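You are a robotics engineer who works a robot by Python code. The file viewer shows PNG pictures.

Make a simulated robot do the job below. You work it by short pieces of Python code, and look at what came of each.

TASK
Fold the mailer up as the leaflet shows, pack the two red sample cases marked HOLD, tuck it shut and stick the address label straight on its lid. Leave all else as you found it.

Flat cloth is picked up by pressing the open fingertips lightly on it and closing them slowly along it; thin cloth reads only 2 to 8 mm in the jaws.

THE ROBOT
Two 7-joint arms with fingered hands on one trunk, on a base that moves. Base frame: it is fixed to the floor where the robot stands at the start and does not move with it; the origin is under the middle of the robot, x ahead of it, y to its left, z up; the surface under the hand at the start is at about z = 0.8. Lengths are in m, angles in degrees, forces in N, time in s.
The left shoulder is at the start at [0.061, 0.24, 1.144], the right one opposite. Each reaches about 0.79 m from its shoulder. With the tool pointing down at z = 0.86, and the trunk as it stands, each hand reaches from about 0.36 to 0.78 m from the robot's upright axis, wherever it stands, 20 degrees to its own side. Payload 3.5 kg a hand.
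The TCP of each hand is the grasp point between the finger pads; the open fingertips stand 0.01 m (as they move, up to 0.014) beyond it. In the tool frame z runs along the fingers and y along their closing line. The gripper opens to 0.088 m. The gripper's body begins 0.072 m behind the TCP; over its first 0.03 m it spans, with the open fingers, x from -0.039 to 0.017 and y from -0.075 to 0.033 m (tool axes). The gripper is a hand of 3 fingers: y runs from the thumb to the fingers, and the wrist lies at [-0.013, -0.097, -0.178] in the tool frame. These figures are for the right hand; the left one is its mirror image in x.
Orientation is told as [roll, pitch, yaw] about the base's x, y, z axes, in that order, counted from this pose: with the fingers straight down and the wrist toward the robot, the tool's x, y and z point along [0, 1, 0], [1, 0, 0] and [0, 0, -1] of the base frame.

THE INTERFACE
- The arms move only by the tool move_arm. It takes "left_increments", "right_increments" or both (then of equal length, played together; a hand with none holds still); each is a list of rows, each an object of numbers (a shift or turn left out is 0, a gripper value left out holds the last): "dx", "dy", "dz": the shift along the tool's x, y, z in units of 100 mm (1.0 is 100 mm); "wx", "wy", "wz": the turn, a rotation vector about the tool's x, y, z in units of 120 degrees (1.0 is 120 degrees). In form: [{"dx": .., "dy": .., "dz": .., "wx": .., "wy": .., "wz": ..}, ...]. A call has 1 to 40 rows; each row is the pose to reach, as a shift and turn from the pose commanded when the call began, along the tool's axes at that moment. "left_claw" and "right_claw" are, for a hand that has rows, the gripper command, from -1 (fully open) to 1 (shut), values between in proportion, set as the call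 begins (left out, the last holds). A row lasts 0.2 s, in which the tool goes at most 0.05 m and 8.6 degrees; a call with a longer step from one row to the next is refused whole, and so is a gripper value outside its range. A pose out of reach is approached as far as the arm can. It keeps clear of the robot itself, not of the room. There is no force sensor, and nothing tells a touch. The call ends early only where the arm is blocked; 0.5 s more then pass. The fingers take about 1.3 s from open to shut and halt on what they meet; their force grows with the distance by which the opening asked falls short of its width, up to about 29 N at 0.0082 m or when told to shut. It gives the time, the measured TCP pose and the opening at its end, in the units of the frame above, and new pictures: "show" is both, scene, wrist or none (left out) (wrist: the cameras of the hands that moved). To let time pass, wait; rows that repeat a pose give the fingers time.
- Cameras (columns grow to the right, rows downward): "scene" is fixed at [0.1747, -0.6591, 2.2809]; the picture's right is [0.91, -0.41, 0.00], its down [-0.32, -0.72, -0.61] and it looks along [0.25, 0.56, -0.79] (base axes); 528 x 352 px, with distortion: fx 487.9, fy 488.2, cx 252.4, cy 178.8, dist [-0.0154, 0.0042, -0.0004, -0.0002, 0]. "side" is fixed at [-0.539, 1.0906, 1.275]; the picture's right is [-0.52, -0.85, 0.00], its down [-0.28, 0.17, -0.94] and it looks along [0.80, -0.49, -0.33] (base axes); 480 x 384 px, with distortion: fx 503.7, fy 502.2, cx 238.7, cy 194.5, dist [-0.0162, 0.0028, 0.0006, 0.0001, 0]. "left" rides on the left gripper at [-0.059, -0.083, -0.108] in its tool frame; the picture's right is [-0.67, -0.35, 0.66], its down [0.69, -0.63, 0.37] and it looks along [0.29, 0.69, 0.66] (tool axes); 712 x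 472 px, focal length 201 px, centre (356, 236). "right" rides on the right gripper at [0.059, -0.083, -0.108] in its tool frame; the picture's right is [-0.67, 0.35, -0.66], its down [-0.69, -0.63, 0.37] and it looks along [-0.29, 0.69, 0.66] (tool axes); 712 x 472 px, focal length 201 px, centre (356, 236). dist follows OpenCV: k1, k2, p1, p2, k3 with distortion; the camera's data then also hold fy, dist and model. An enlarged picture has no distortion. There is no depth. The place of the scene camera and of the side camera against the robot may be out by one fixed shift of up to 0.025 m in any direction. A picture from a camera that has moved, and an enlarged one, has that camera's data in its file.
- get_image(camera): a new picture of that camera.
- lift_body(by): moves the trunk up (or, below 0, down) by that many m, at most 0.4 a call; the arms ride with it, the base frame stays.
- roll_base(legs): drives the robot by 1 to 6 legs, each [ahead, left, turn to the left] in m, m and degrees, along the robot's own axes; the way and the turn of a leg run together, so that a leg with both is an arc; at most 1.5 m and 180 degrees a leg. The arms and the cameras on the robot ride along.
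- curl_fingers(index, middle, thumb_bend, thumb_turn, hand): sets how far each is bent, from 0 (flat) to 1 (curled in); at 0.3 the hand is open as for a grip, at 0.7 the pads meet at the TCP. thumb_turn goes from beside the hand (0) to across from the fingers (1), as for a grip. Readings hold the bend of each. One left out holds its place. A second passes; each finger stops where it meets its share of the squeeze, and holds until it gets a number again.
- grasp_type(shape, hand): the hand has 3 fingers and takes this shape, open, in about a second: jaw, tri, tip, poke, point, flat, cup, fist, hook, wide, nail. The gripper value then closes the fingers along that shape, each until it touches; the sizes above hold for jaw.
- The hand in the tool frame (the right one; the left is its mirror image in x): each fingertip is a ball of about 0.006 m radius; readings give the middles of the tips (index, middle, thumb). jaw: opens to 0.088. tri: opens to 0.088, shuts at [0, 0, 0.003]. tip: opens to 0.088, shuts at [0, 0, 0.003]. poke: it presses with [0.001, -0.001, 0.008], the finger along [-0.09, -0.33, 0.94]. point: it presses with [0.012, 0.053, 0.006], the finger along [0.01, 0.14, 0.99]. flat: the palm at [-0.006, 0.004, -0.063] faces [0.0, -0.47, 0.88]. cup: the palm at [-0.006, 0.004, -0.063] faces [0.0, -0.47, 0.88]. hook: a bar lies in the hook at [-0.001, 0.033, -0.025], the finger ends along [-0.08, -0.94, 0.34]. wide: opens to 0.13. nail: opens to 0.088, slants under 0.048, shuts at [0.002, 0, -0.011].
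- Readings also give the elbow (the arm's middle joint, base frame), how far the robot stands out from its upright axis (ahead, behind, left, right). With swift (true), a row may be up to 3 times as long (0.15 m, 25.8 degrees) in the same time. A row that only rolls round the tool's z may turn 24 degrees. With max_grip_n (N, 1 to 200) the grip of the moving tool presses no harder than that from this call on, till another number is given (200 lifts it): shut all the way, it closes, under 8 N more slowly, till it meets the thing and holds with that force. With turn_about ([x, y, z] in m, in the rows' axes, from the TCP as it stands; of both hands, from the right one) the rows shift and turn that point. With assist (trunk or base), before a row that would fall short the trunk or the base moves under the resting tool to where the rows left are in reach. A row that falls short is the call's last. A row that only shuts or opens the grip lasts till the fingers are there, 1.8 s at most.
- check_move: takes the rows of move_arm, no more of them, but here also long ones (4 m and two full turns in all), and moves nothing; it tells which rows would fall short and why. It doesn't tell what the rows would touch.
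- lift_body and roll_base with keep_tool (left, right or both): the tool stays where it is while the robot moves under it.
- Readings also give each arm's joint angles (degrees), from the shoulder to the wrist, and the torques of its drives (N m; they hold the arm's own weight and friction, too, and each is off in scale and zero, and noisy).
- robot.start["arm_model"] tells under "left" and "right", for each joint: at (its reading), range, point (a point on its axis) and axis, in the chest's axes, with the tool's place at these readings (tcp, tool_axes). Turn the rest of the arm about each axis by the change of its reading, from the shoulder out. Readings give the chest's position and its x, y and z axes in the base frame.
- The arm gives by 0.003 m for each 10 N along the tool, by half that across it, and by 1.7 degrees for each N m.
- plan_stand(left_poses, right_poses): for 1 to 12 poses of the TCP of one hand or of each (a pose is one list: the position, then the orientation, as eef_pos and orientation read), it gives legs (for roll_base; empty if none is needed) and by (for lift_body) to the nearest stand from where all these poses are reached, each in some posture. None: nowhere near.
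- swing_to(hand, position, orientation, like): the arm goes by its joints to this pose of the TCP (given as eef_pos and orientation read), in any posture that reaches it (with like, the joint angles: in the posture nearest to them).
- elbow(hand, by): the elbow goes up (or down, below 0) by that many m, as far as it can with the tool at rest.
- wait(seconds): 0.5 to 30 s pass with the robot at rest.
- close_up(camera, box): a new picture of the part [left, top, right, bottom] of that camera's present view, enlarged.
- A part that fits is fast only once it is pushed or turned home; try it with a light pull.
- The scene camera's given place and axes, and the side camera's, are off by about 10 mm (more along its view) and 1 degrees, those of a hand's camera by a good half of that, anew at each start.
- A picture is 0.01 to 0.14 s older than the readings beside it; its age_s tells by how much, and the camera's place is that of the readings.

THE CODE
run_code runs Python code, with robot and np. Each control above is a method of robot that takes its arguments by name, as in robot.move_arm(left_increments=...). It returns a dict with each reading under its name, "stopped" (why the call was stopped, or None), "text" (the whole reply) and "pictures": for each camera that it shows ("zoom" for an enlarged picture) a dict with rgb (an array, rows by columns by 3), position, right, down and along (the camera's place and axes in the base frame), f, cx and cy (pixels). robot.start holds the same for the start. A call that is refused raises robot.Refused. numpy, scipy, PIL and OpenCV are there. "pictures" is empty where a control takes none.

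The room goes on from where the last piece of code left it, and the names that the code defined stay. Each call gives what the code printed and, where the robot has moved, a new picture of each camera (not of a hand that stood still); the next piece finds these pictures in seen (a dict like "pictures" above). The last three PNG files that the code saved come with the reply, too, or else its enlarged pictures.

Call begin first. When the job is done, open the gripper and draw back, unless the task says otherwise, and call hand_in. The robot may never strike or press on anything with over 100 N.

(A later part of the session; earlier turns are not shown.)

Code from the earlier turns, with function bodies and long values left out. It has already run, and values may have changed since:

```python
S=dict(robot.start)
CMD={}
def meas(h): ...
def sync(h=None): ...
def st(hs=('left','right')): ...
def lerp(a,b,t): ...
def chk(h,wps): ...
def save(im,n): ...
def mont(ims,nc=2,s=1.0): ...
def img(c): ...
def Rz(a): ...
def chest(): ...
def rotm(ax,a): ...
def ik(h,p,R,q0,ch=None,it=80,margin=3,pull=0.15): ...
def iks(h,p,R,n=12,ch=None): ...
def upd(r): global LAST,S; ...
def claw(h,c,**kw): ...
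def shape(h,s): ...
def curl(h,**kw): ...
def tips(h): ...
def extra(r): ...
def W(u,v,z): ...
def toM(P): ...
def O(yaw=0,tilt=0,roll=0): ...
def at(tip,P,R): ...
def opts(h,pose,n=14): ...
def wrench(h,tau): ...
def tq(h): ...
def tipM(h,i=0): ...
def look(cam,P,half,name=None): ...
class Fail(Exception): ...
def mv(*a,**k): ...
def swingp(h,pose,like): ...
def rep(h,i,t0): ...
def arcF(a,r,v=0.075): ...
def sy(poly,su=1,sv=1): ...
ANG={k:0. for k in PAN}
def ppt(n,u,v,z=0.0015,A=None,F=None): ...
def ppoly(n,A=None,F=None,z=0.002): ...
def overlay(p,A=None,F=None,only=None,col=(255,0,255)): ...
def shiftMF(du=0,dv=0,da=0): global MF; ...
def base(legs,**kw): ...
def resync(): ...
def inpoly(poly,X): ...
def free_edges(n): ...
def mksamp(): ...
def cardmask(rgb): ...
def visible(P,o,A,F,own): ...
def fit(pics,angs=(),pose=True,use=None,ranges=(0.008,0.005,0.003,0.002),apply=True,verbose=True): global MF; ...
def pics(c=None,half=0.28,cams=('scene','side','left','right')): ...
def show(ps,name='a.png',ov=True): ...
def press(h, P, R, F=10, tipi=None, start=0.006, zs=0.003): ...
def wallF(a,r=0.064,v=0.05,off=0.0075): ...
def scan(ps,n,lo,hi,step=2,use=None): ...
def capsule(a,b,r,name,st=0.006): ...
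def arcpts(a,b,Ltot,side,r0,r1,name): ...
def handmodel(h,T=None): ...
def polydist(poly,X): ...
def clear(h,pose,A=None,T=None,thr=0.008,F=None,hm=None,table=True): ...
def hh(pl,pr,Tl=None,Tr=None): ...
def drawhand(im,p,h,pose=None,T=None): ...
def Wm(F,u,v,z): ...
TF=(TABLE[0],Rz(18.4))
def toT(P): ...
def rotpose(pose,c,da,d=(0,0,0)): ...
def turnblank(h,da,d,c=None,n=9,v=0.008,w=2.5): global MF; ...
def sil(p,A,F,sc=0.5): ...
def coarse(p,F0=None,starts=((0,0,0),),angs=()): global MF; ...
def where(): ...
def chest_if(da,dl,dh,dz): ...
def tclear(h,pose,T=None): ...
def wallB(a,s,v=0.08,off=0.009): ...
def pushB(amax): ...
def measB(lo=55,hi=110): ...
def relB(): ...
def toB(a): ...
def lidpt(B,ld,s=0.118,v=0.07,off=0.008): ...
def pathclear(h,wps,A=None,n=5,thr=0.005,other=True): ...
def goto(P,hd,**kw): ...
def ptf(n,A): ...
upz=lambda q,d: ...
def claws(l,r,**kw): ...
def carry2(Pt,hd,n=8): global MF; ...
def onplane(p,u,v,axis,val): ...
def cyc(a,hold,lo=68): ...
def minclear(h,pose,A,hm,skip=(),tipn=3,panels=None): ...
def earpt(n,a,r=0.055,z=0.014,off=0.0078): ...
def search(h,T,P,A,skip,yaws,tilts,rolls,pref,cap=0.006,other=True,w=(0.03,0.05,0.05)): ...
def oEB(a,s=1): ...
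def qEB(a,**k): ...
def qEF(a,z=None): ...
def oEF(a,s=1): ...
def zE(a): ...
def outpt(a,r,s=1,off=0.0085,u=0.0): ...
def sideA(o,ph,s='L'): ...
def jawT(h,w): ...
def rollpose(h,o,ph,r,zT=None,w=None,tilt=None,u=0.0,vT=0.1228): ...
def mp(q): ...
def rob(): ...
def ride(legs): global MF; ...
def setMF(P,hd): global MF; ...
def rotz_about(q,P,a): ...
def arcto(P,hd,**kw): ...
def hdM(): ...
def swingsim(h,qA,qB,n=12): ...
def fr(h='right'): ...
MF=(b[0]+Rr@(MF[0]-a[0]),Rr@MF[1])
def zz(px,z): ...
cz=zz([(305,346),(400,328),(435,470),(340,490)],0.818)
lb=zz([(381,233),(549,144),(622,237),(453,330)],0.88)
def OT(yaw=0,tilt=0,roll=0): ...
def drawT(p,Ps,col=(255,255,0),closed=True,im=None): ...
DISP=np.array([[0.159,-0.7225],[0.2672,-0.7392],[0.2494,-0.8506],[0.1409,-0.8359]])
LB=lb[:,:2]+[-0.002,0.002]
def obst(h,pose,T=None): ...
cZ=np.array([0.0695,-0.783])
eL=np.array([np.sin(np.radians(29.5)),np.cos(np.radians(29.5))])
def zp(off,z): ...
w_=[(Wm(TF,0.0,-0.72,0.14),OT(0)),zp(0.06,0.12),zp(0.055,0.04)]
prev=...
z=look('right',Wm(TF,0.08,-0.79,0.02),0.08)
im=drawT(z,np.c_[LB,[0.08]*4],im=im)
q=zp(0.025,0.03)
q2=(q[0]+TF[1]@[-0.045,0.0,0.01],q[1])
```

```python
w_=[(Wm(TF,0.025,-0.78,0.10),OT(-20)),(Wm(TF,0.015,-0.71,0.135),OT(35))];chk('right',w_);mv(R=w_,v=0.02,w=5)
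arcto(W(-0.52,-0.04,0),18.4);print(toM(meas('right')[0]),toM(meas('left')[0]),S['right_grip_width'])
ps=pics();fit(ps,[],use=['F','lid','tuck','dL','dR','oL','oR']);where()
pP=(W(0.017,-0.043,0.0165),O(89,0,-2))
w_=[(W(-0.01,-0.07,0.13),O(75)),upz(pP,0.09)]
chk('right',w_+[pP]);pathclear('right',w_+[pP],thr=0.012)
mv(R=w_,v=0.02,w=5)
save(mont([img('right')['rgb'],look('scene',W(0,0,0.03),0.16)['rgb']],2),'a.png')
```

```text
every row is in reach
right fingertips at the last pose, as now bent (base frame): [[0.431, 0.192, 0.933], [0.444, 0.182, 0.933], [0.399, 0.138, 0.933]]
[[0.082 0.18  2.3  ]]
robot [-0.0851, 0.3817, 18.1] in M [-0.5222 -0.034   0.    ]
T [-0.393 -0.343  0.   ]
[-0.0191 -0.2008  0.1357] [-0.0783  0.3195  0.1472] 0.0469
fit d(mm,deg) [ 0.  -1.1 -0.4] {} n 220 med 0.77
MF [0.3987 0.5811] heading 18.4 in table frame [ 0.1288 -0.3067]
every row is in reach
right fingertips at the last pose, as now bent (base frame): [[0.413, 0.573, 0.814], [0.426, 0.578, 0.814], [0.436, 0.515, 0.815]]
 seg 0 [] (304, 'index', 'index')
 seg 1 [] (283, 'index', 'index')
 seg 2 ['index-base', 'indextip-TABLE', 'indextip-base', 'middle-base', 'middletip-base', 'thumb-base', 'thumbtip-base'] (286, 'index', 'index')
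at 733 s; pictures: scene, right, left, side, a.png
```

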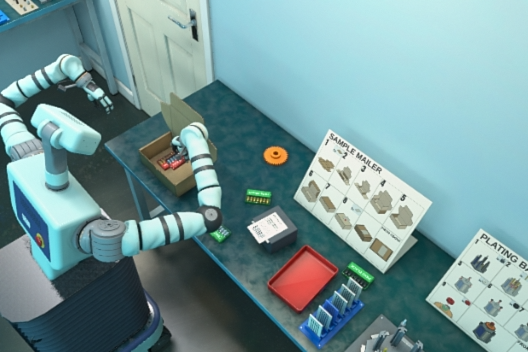

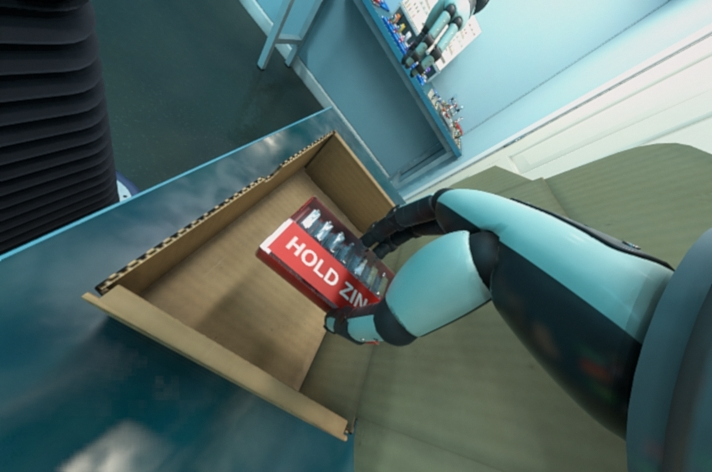

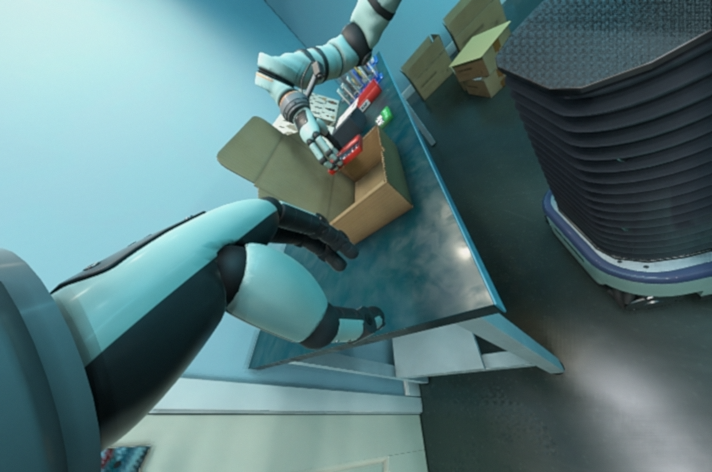

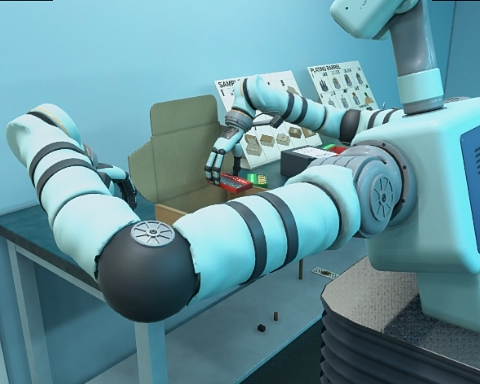

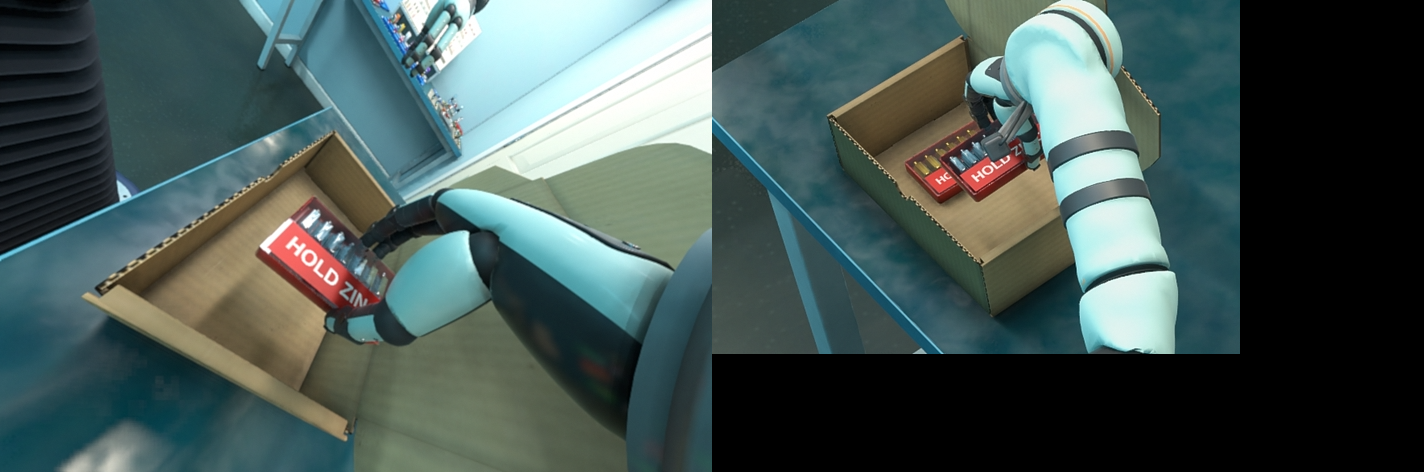

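```python
mv(R=upz(pP,0.012),v=0.012);t0=tq('right');mv(R=pP,v=0.004);fr()
print(claw('right',1-0.066/0.044));upd(robot.wait(seconds=0.5));fr()
assert S['right_grip_width']>0.060
mv(R=[upz(pP,0.09),(W(-0.02,-0.05,0.13),O(85))],v=0.02)
save(mont([img('right')['rgb'],look('scene',W(0,0,0.03),0.16)['rgb']],2),'a.png')
```

```text
w 0.047 tips [[0.0112, -0.0135, 0.016], [0.0267, -0.0127, 0.0166], [0.0173, -0.0765, 0.0157]] F [-0.5 -0.9 -0.7]
0.068
w 0.0674 tips [[0.0102, -0.0051, 0.0146], [0.0266, -0.0054, 0.0135], [0.0147, -0.0843, 0.0144]] F [ 0.3  0.1 -0.8]
at 740 s; pictures: scene, right, side, a.png
```

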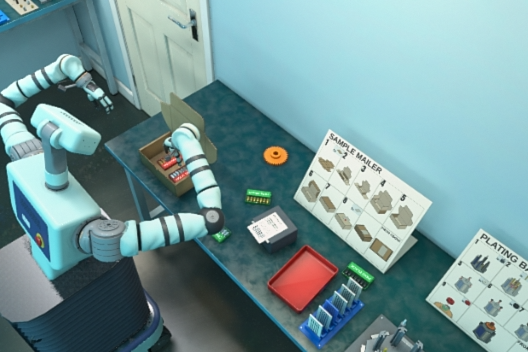

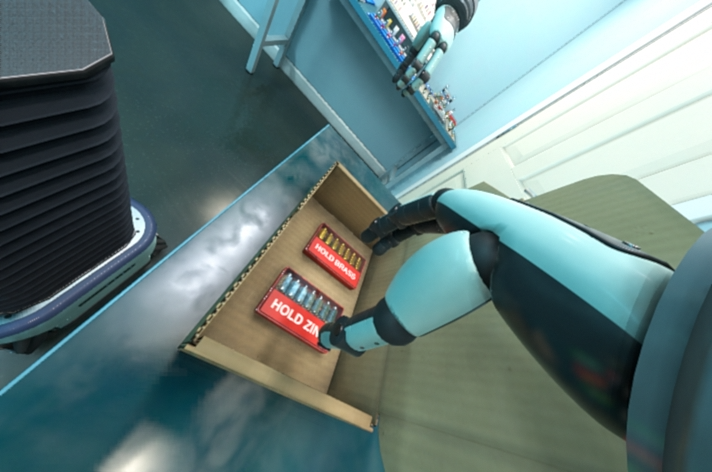

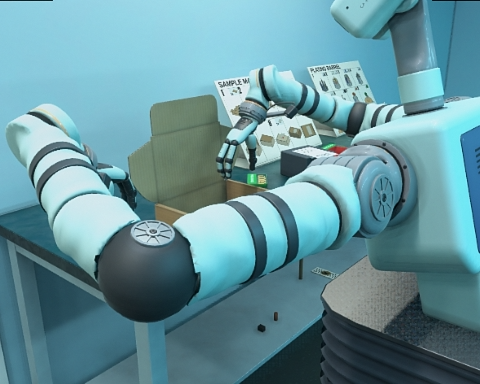

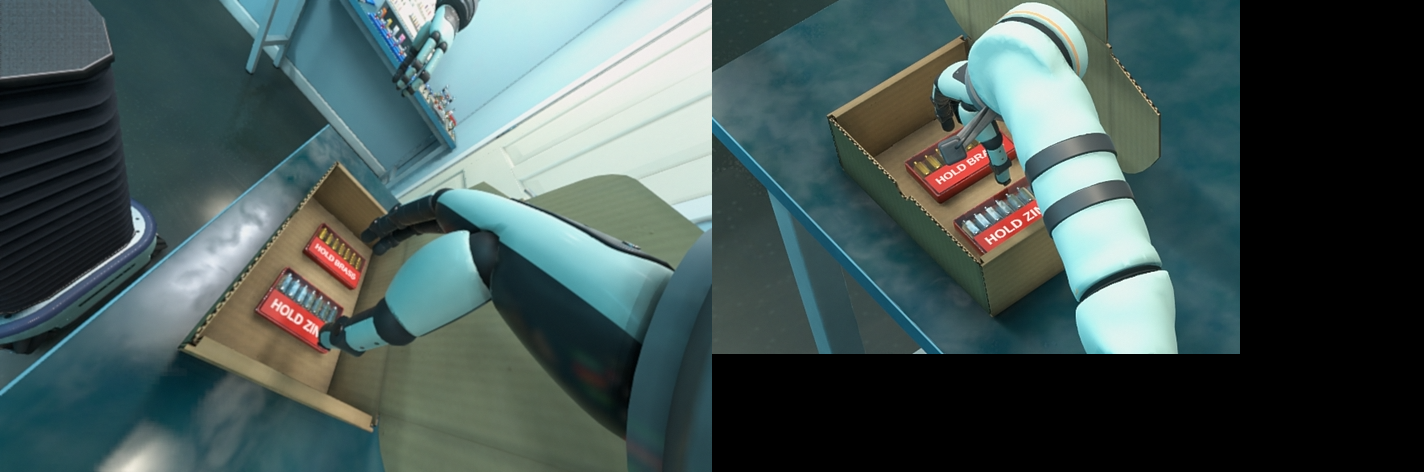

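```python
def LA(th,psi=None,ph=None):
    A=dict(ANG);A['lid']=90-A['B']+th
    if psi is not None: A['tuck']=psi
    if ph is not None: A['dL']=A['dR']=ph
    return A
def tuckpinch(th,psi,tilt,r=0.05,v=0.0,yaw=0):
    P=ppt('tuck',0.29+r,v,0.0015,A=LA(th,psi));return at([0,0,0.002],P,O(yaw,tilt))
def HS(h,al,be=0,th=0):
    s=1 if h=='left' else -1;a,b=np.radians([al,be])
    z=np.array([np.sin(a)*np.cos(b),-s*np.cos(a)*np.cos(b),-np.sin(b)]);y=np.array([np.cos(a),s*np.sin(a),0]);R=np.c_[np.cross(y,z),y,z]
    return MF[1]@rotm(np.array([0,-1.,0]),np.radians(th))@R
def flappinch(h,th,ph,al,be=0,a=0.105,b=0.045,hr=0):
    s=1 if h=='left' else -1
    P=ppt('dL' if s==1 else 'dR',0.146+a,s*(0.104+b),0.0015,A=LA(th,None,ph));return at([0,0,0.002],P,HS(h,al,be,hr))
def chestat(u,v,dz=0,dh=0):
    cp,cR=chest();a=rob();Rn=MF[1]@Rz(dh);Rr=Rn@a[1].T;return (W(u,v,0)+Rr@(cp-a[0])+[0,0,dz],Rr@cR)
Tc=jawT('right',0.003)
for th,psi,tilt in [(-5,0,15),(5,15,35),(-8,45,50),(-15,75,65),(-21,100,75),(-17,56,50)]:
    q=tuckpinch(th,psi,tilt);s=''
    for ch in (chestat(-0.52,0),chestat(-0.55,0,0.08)):
        a,e,m,_=ik('right',q[0],q[1],S['right_joint angles'],ch,pull=0.03);s+=' %s %.3f %d'%(np.round(a),e,m)
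    print(th,psi,mp(q),clear('right',q,LA(th,psi),T=Tc,thr=0.003),s)
```

```text
-5 0 [ 0.0959 -0.      0.269 ] ['index-tuck 3', 'indextip-tuck -0', 'middletip-tuck -0', 'thumbtip-tuck -0']  [ 118.   41.  -65.   92.   92. -111.  111.] 0.000 51 [ 104.   36.  -60.   91.   77. -108.  107.] 0.000 52
5 15 [0.0487 0.     0.2661] ['indextip-tuck -0', 'middletip-tuck 0', 'thumbtip-tuck 0']  [ 110.   41.  -62.  116.   78. -129.  132.] 0.000 28 [  86.   30.  -51.  113.   52. -126.  115.] 0.000 31
-8 45 [0.0678 0.     0.2579] ['indextip-tuck -0', 'middletip-tuck 0', 'thumbtip-tuck 0']  [  83.   24.  -43.  117.   33. -126.  102.] 0.000 26 [  70.   20.  -43.  112.   11. -107.   92.] 0.000 32
-15 75 [0.0714 0.     0.2392] ['indextip-tuck -0', 'middletip-tuck 0', 'thumbtip-tuck 0']  [  68.   18.  -43.  118.   -6. -102.   86.] 0.000 26 [ 55.  13. -41. 108. -26. -80.  83.] 0.000 35
-21 100 [0.0797 0.     0.2188] ['indextip-tuck -0', 'middletip-tuck -0', 'thumb-tuck 2', 'thumbtip-tuck -0']  [ 57.  12. -40. 113. -34. -78.  80.] 0.000 30 [ 45.   4. -33. 101. -58. -56.  85.] 0.000 27
-17 56 [0.0885 0.     0.252 ] ['indextip-tuck -0', 'middletip-tuck 0', 'thumbtip-tuck 0']  [  82.   24.  -43.  114.   29. -119.   99.] 0.000 30 [  71.   21.  -44.  108.   10. -102.   92.] 0.000 36
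at 740 s; pictures: none, as the robot has not moved
```

```python
SEQ=[(-15,0,25,0,0),(-10,30,38,0,0),(-5,60,52,0,0),(0,93,68,0,0),(20,93,68,0,0),(40,93,68,0,0)]
for th,ph,al,be,hr in SEQ:
    ql,qr=[flappinch(h,th,ph,al,be,hr=hr) for h in ('left','right')]
    print(th,ph,mp(qr),clear('right',qr,LA(th,56,ph),T=Tc,thr=0.012),hh(ql,qr,jawT('left',.003),Tc))
for ch in (chestat(-0.58,0,0.0),chestat(-0.62,0,0.05)):
    print('stand')
    for k in (0,3,5):
        th,ph,al,be,hr=SEQ[k];q=flappinch('right',th,ph,al,be,hr=hr)
        for a,m,pts in iks('right',q[0],q[1],10,ch)[:4]: print('  ',k,np.round(a),round(m),'elbow',np.round(toM(pts[3]),2))
```

```text
-15 0 [ 0.1058 -0.1508  0.1751] ['index-dR 1', 'indextip-dR -2', 'middle-dR 4', 'middletip-dR 2', 'thumb-dR 4', 'thumbtip-dR -1'] (281, 'thumbtip', 'thumbtip')
-10 30 [ 0.0743 -0.1448  0.1811] ['index-dR 3', 'indextip-dR -1', 'middle-dR 6', 'middletip-dR 1', 'thumb-dR 4', 'thumbtip-dR -0'] (267, 'thumbtip', 'thumbtip')
-5 60 [ 0.048  -0.1282  0.1818] ['index-dR 5', 'indextip-dR -0', 'middle-dR 5', 'middletip-dR 0', 'thumb-dR 2', 'thumbtip-dR -0'] (208, 'cam', 'cam')
0 93 [ 0.0322 -0.1029  0.1788] ['index-dR 5', 'indextip-dR -1', 'middle-dR 5', 'middletip-dR -1', 'thumb-dR -1', 'thumbtip-dR -1'] (76, 'cam', 'cam')
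20 93 [-0.001  -0.1029  0.1571] ['index-dR 5', 'indextip-dR -1', 'middle-dR 5', 'middletip-dR -1', 'thumb-dR -1', 'thumbtip-dR -1'] (76, 'cam', 'cam')
40 93 [-0.0248 -0.1029  0.1254] ['index-dR 4', 'indextip-dR -1', 'middle-dR 5', 'middletip-dR -1', 'thumb-dR -1', 'thumbtip-dR -1'] (76, 'cam', 'cam')
stand
   0 [ 45.  28.  -1. 101.  54. -43.  93.] 43 elbow [-0.29 -0.35  0.01]
   0 [  98.   73.  -98.  103.  -33.  -38. -119.] 41 elbow [-0.25 -0.45  0.28]
   0 [ 92.  73. -89. 103. 130.  35.  37.] 34 elbow [-0.25 -0.46  0.27]
   0 [  46.   34.   -7.  101. -148.   37.  -99.] 16 elbow [-0.29 -0.37  0.03]
   3 [ 45.  11. -26. 119. 107.  92. -74.] 25 elbow [-0.3  -0.26 -0.02]
   3 [  83.   47.  -72.  121.   37. -135. -128.] 23 elbow [-0.19 -0.37  0.18]
   3 [ 38.  -8. -15. 119. -31. -72. 138.] 15 elbow [-0.35 -0.17 -0.04]
   5 [ 34.  14. -36. 126.  98.  94. -68.] 18 elbow [-0.36 -0.28 -0.05]
   5 [  65.   41.  -67.  128.   22. -141. -133.] 16 elbow [-0.23 -0.37  0.09]
   5 [ 21.  -9. -23. 125. -42. -65. 142.] 14 elbow [-0.43 -0.18 -0.06]
stand
   0 [  90.   64.  -93.   88.  -47.  -35. -110.] 54 elbow [-0.26 -0.43  0.29]
   0 [ 48.  31. -10.  87.  59. -26.  81.] 54 elbow [-0.32 -0.36  0.08]
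   0 [ 84.  64. -84.  88. 117.  31.  48.] 47 elbow [-0.27 -0.43  0.27]
   0 [  49.   34.  -14.   87. -135.   23. -105.] 29 elbow [-0.32 -0.37  0.09]
   3 [ 45.  13. -27. 108. 109.  82. -59.] 36 elbow [-0.34 -0.27  0.03]
   3 [  83.   45.  -79.  109.   27. -122. -128.] 35 elbow [-0.23 -0.35  0.22]
   3 [ 37.  -9. -11. 107. -39. -58. 142.] 14 elbow [-0.4  -0.17  0.01]
   5 [ 37.  19. -38. 114. 101.  89. -52.] 30 elbow [-0.38 -0.3   0.02]
   5 [  71.   42.  -78.  115.   20. -131. -125.] 29 elbow [-0.25 -0.36  0.16]
   5 [ 22. -10. -17. 113. -50. -52. 147.] 13 elbow [-0.47 -0.17 -0.01]
at 740 s; pictures: none, as the robot has not moved
```

```python
arcto(W(-0.56,-0.02,0),18.4)
r=upd(robot.lift_body(by=0.06));sync();print(r.get('stopped'));st()
print(claw('right',1-0.035/0.044))
q0=tuckpinch(-5,0,12);qa=(q0[0]+[0,0,0.055],q0[1])
w_=[(W(-0.03,-0.04,0.27),O(45,5)),(W(0.02,0,0.335),O(5,12)),qa]
chk('right',w_+[q0]);pathclear('right',w_+[q0],thr=0.008)
```

```text
[[-0.038  0.017  0.3  ]]
robot [-0.1193, 0.3847, 18.6] in M [-0.5535 -0.0231  0.    ]
T [-0.425 -0.33   0.   ]
None
left p [0.1776 0.865  1.0052] o [0.1, -10.2, -52.4] w 0.0378 err(mm) [0. 0. 0.] rot [0. 0. 0.] q [15.6, 102.1, -2.3, 101.9, -57.9, 76.1, 93.3]
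right p [0.3541 0.5339 0.9897] o [0.4, 0.2, 103.8] w 0.0674 err(mm) [0. 0. 0.] rot [0. 0. 0.] q [86.0, 45.6, -53.4, 96.8, 121.9, -82.5, 5.3]
0.0349
every row is in reach
right fingertips at the last pose, as now bent (base frame): [[0.51, 0.622, 1.072], [0.514, 0.609, 1.072], [0.467, 0.603, 1.063]]
 seg 0 [] (289, 'index', 'index')
 seg 1 [] (279, 'index', 'cam')
 seg 2 [] (275, 'middle', 'cam')
 seg 3 [] (252, 'middle', 'cam')
at 744 s; pictures: scene, right, left, side
```

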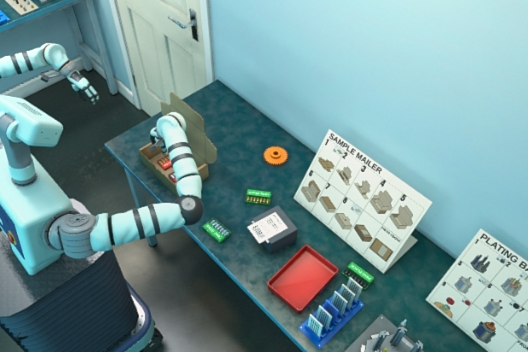

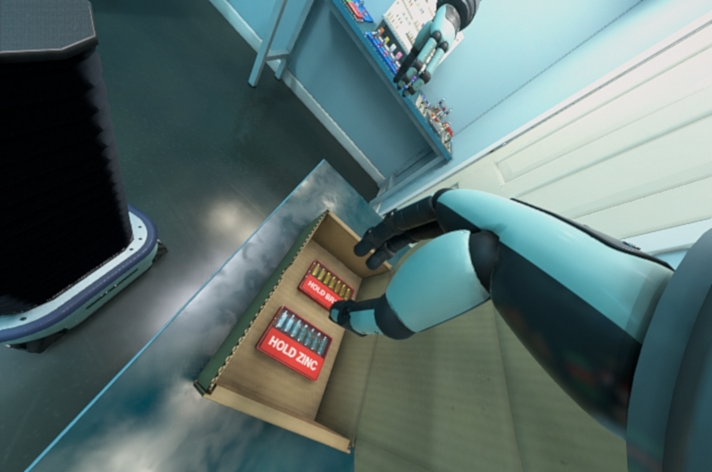

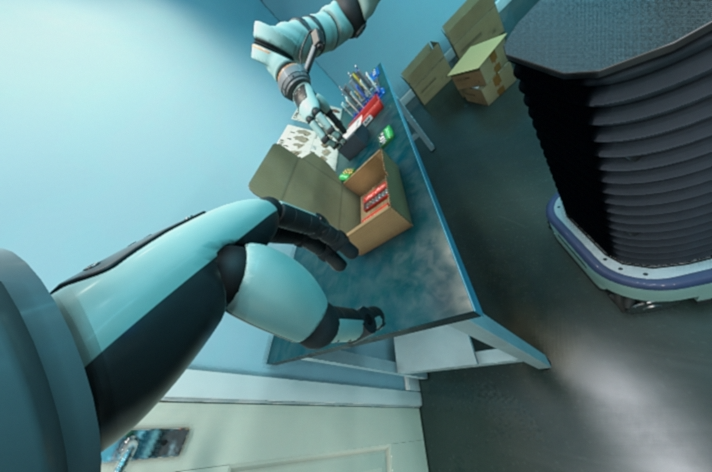

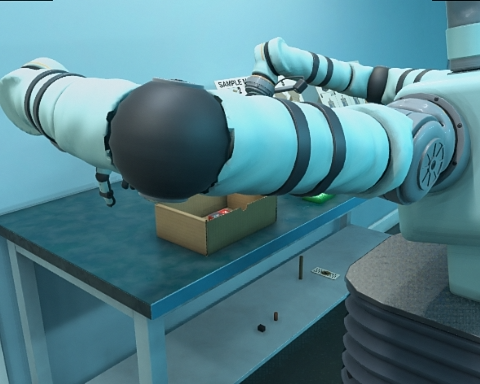

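```python
qv=(W(0.04,0.30,0.12),O(-75,10));chk('left',[qv]);mv(L=qv,v=0.03)
mv(R=w_,v=0.025)
ps=pics(W(0.03,0,0.12));fit(ps,['lid','tuck'],use=['F','lid','tuck','dL','dR','oL','oR']);where();show(ps);print(ANG['B'])
```

```text
every row is in reach
left fingertips at the last pose, as now bent (base frame): [[0.352, 0.853, 0.924], [0.365, 0.861, 0.923], [0.328, 0.898, 0.915]]
fit d(mm,deg) [ 0.3 -0.4  0. ] {'lid': -1.2, 'tuck': 1.5} n 183 med 0.51
MF [0.399  0.5808] heading 18.4 in table frame [ 0.1291 -0.3071]
86
at 750 s; pictures: scene, right, left, side, a.png
```

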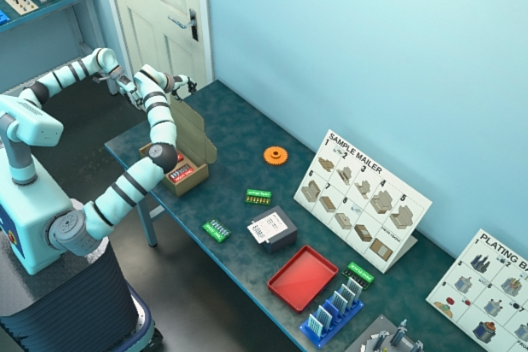

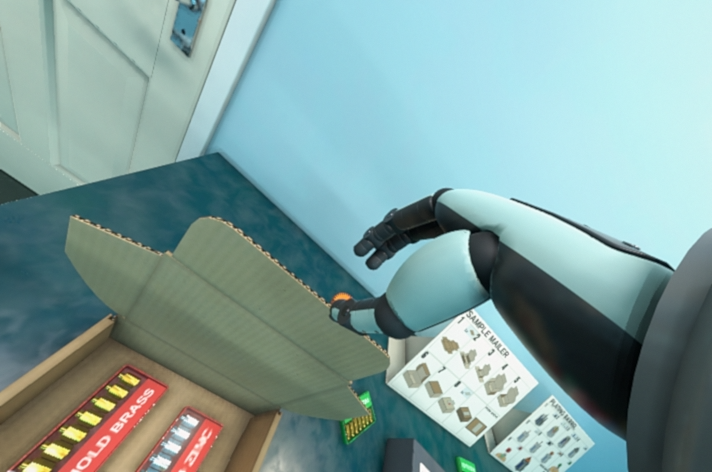

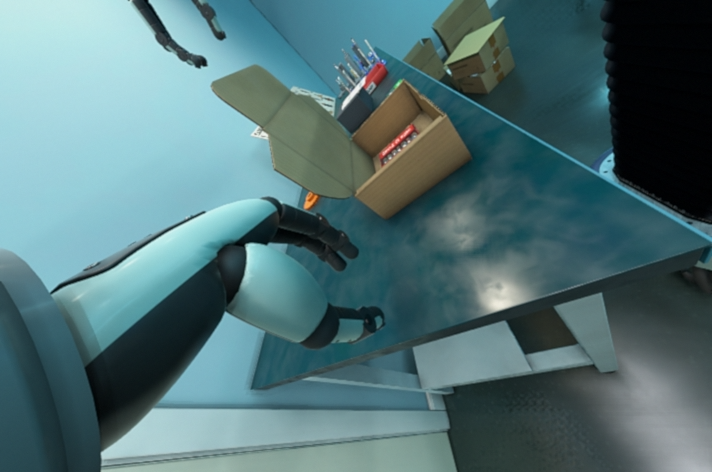

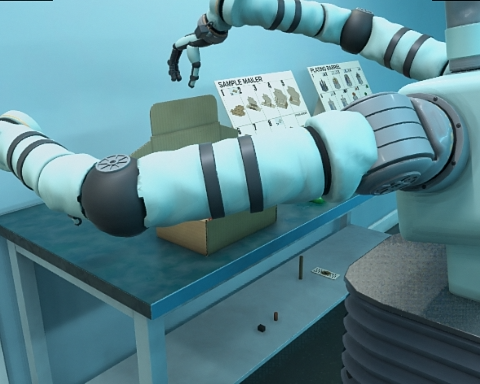

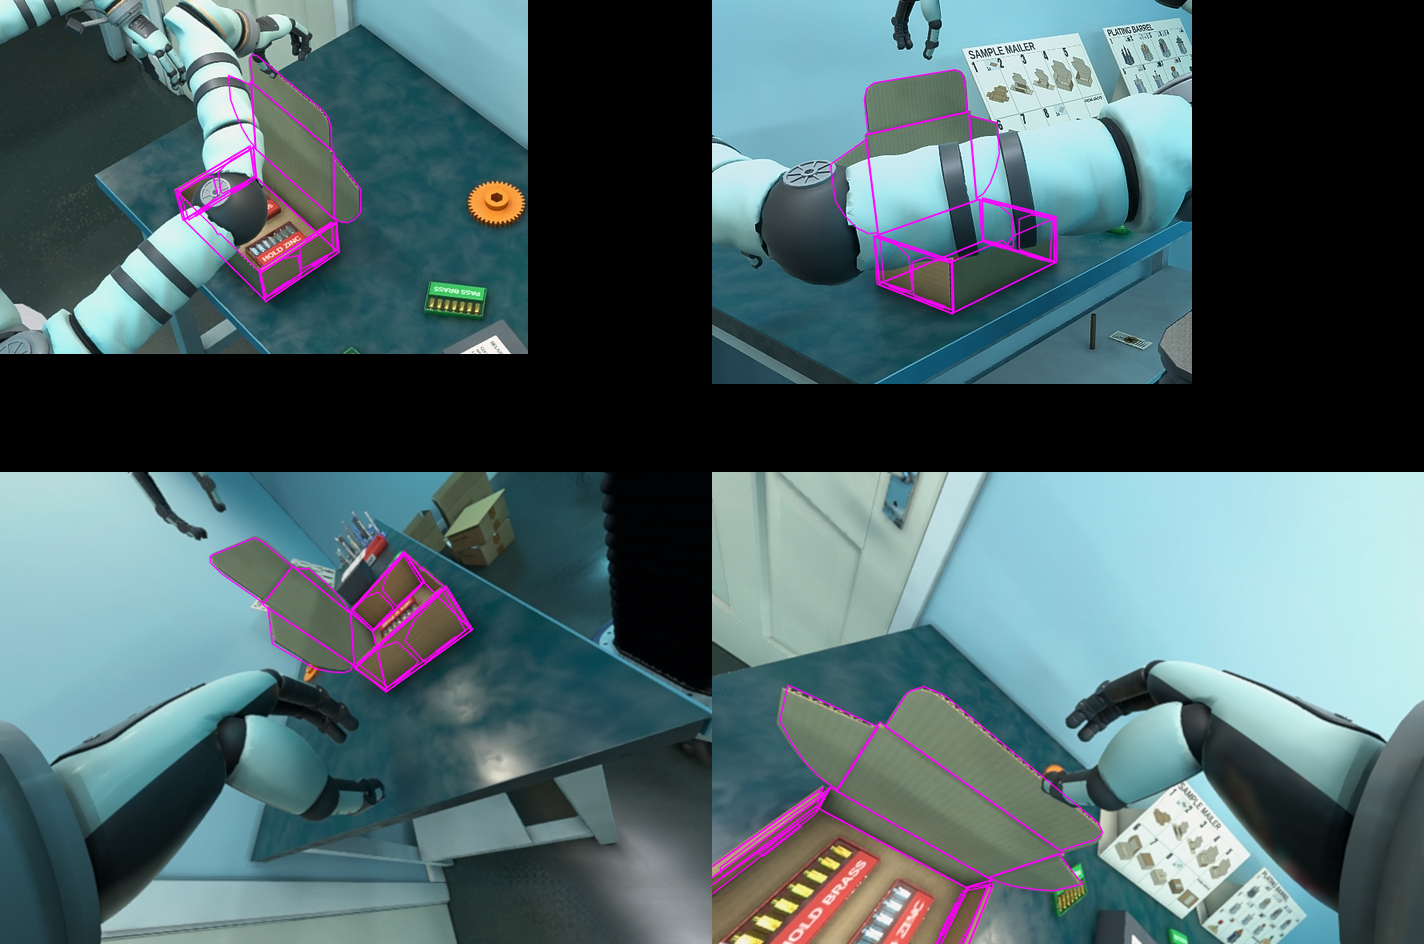

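```python
RR=0.048
q0=tuckpinch(-5.2,1,8,r=RR);mv(R=q0,v=0.015)
print(claw('right',1.0,max_grip_n=25));upd(robot.wait(seconds=0.5));t0=tq('right');fr()
TP=[(5,4,20),(3,20,30),(-5,42,43)]
mv(R=[tuckpinch(*x,r=RR) for x in TP],v=0.006,w=3);fr()
ANG.update(LA(-5,42))
ps=pics(W(0.03,0,0.12));fit(ps,['lid','tuck'],use=['F','lid','tuck','dL','dR','oL','oR'],ranges=(0.015,0.01,0.005,0.003));where();show(ps)
```

```text
0.0
w 0.0 tips [[0.0985, 0.0061, 0.268], [0.0984, -0.0085, 0.2672], [0.0901, 0.0001, 0.2673]] F [0. 0. 0.]
w 0.0 tips [[0.0642, 0.0044, 0.2664], [0.0643, -0.0114, 0.2653], [0.0559, -0.0016, 0.2618]] F [  2.    0.9 -14.2]
fit d(mm,deg) [ 2.3 -1.7 -1.7] {'lid': 3.6, 'tuck': 25.8} n 161 med 0.78
MF [0.4018 0.5799] heading 16.7 in table frame [ 0.1314 -0.3088]
at 758 s; pictures: scene, right, side, a.png
```

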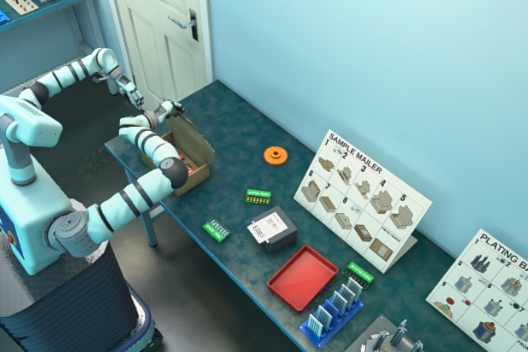

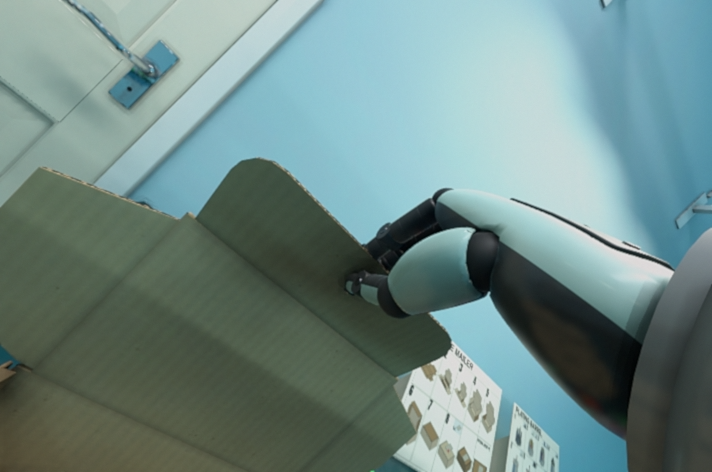

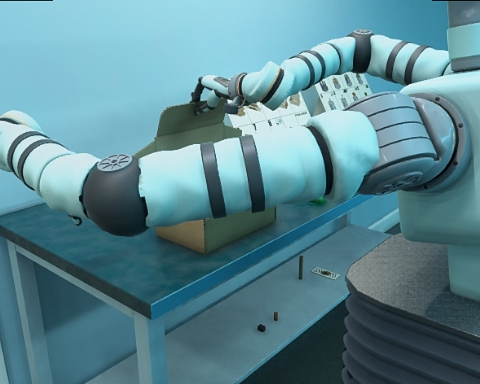

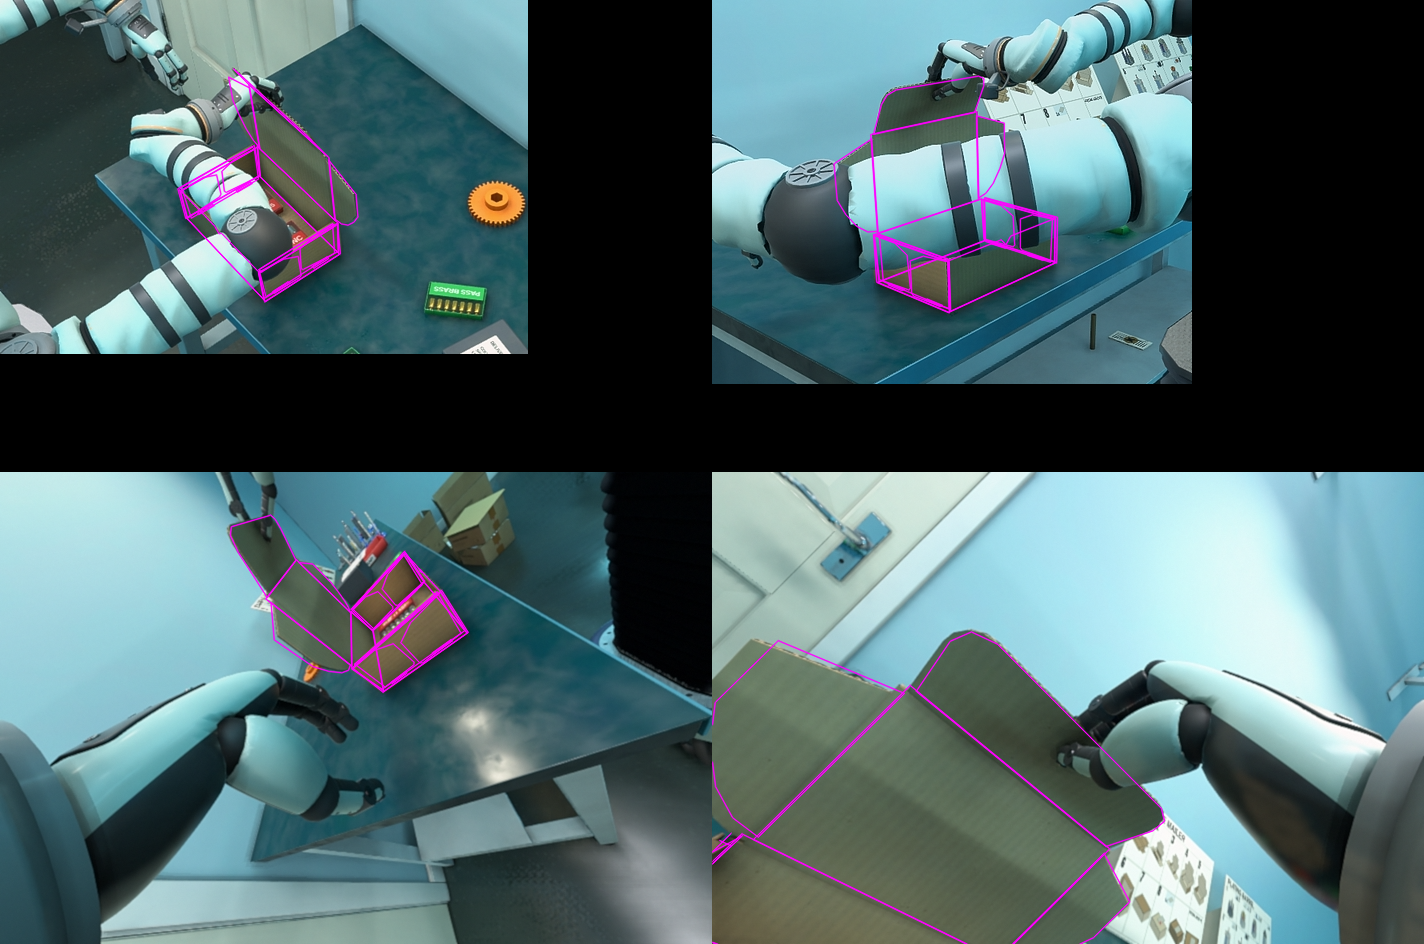

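```python
setMF([0.399,0.5808],18.4)
TP=[(-9,56,52),(-13,70,60)]
mv(R=[tuckpinch(*x,r=RR) for x in TP],v=0.006,w=3);fr()
ANG.update(LA(-11,65))
ps=pics(W(0.03,0,0.12));fit(ps,['lid','tuck'],pose=False,use=['lid','tuck','dL','dR'],ranges=(0.015,0.01,0.005,0.003));where();show(ps)
```

```text
w 0.0 tips [[0.0721, 0.0035, 0.2507], [0.0726, -0.0123, 0.2497], [0.0656, -0.0025, 0.2439]] F [ -1.1   1.6 -12.4]
fit d(mm,deg) [0. 0. 0.] {'lid': -6.8, 'tuck': 60.9} n 88 med 0.84
MF [0.399  0.5808] heading 18.4 in table frame [ 0.1291 -0.3071]
at 760 s; pictures: scene, right, side, a.png
```

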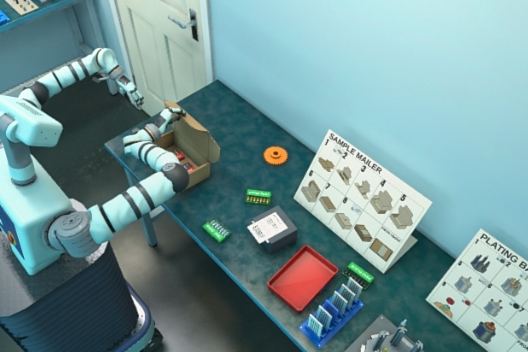

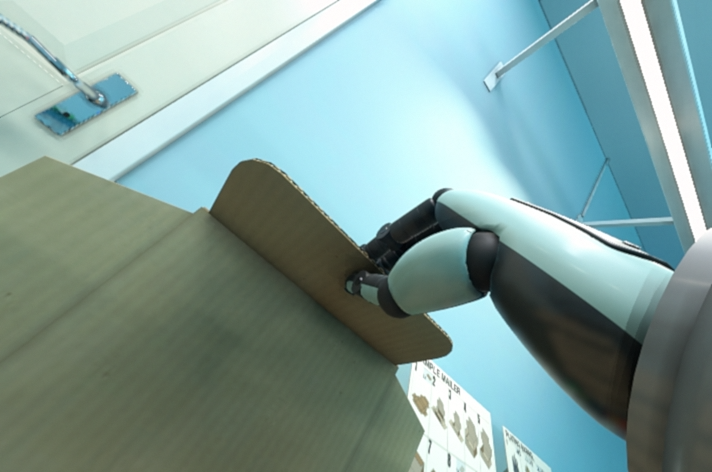

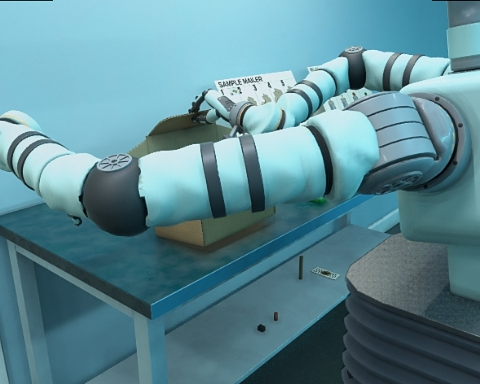

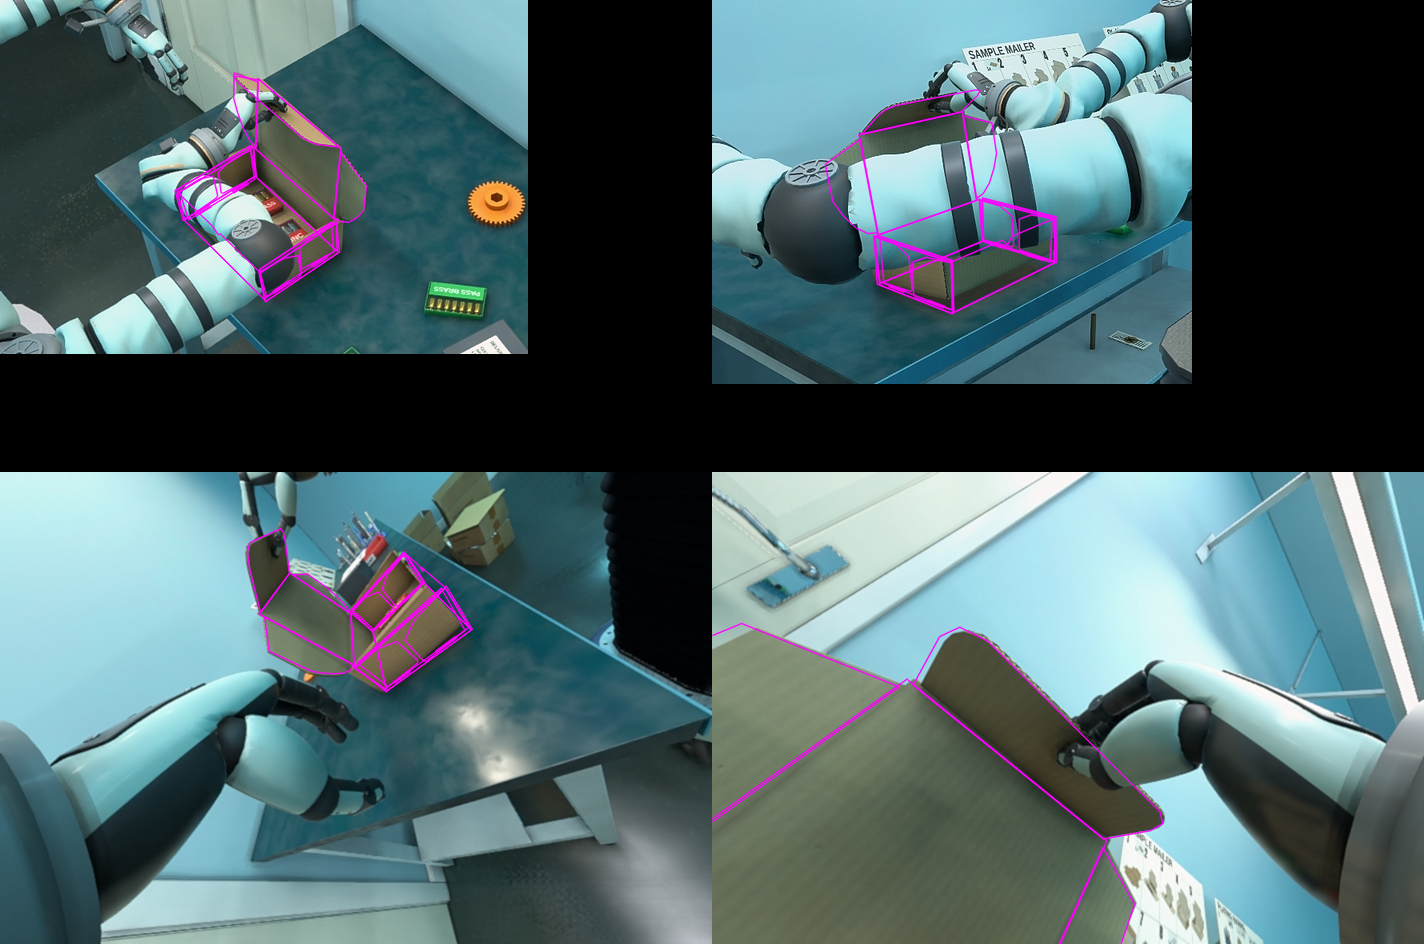

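```python
mv(R=[tuckpinch(-14,52,42,r=RR),tuckpinch(-18,52,38,r=RR)],v=0.003,w=2);fr()
ANG.update(LA(-17,50))
ps=pics(W(0.03,0,0.12));fit(ps,['lid','tuck'],pose=True,use=['F','oL','oR','lid','tuck','dL','dR'],ranges=(0.015,0.01,0.005,0.003));where()
z=look('left',W(0.0,0.1,0.05),0.09)
save(mont([overlay(ps[0]),overlay(ps[1]),overlay(ps[2]),overlay(z)],2),'a.png')
```

```text
w 0.0 tips [[0.0986, 0.0033, 0.2568], [0.0996, -0.0097, 0.2577], [0.0909, -0.0017, 0.2527]] F [ 0.4  0.9 -6.9]
fit d(mm,deg) [ 7.8 -0.6 -0.8] {'lid': -10.5, 'tuck': 46.0} n 191 med 0.83
MF [0.4066 0.5827] heading 17.6 in table frame [ 0.1369 -0.3077]
at 763 s; pictures: scene, right, side, a.png
```

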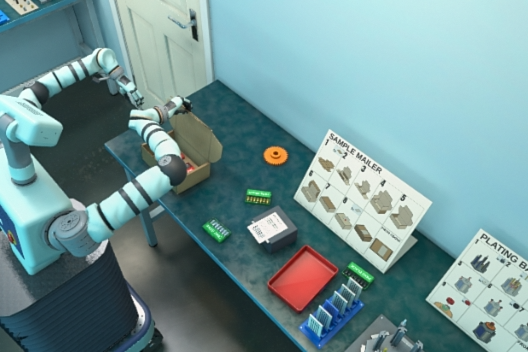

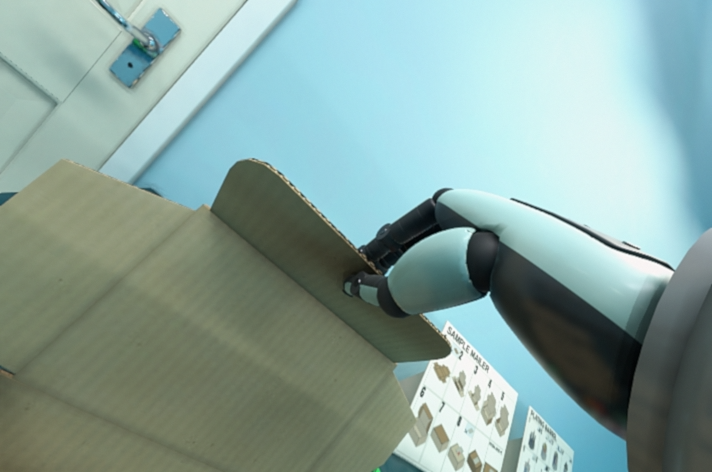

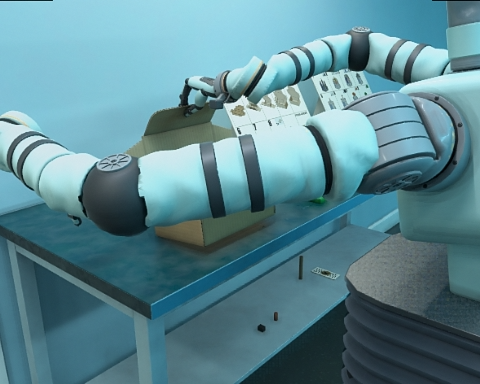

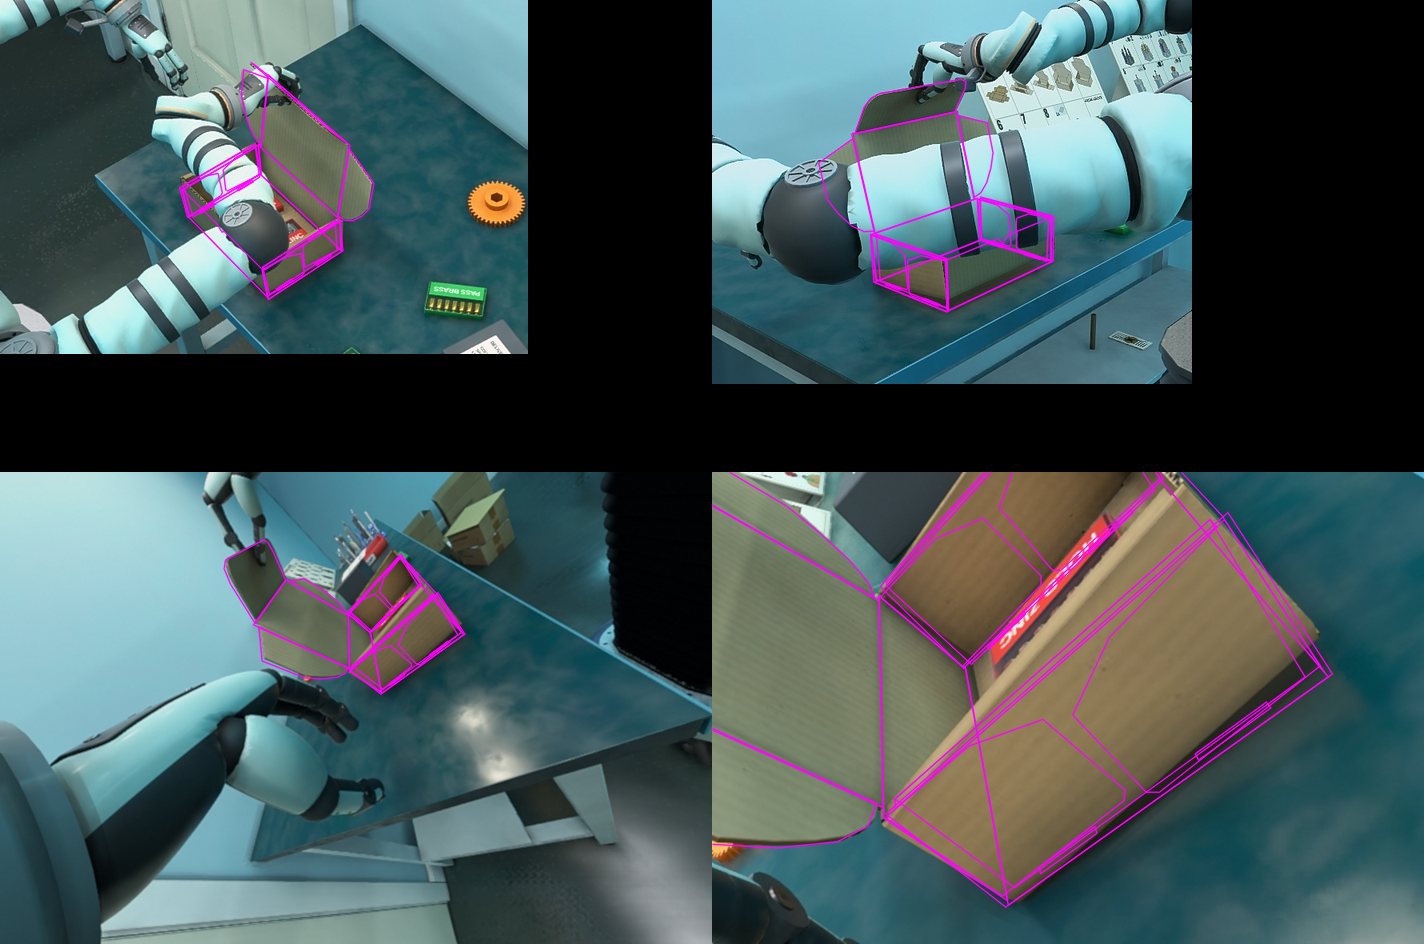

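```python
setMF([0.400,0.581],18.2)
mv(R=[tuckpinch(-12,36,30,r=RR),tuckpinch(-7,22,20,r=RR)],v=0.003,w=2);fr()
ANG.update(LA(-7,22))
ps=pics(W(0.03,0,0.12));fit(ps,['lid','tuck'],pose=True,use=['F','oL','oR','lid','tuck','dL','dR'],ranges=(0.015,0.01,0.005,0.003));where()
z=look('left',W(0.0,0.1,0.05),0.09)
save(mont([overlay(ps[0]),overlay(ps[1]),overlay(ps[2]),overlay(z)],2),'a.png')
for tl in (10,20):
  for u_ in (-0.045,-0.01):
    g=(W(u_,0.1127,0.058),O(-88,tl));print(tl,u_,clear('left',g,LA(-10,60),T=jawT('left',0.01),thr=0.0),[hh(g,tuckpinch(*x,r=RR),jawT('left',0.01),Tc) for x in [(-10,50,45),(-14,75,60),(-17,100,70)]])
```

```text
w 0.0 tips [[0.0871, 0.005, 0.2659], [0.0868, -0.0079, 0.2661], [0.0771, 0.001, 0.2629]] F [ 3.8  2.5 -1.1]
fit d(mm,deg) [ 4.3  1.1 -1. ] {'lid': -3.4, 'tuck': 26.3} n 184 med 0.83
MF [0.4038 0.5834] heading 17.2 in table frame [ 0.1344 -0.3062]
10 -0.045 ['indextip-iL -1', 'middletip-iL -1'] [(108, 'flange', 'cam'), (67, 'palm', 'cam'), (29, 'palm', 'cam')]
10 -0.01 ['thumbtip-eFL -0', 'indextip-iL -1', 'middletip-iL -1'] [(119, 'flange', 'cam'), (80, 'palm', 'cam'), (45, 'palm', 'cam')]
20 -0.045 ['thumbtip-oL -0', 'indextip-iL -1', 'middletip-iL -1'] [(120, 'palm', 'cam'), (72, 'palm', 'cam'), (37, 'palm', 'cam')]
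20 -0.01 ['thumbtip-eFL -1', 'thumbtip-oL -0', 'indextip-iL -1', 'middletip-iL -1'] [(129, 'palm', 'cam'), (85, 'palm', 'cam'), (52, 'palm', 'cam')]
at 765 s; pictures: scene, right, side, a.png
```

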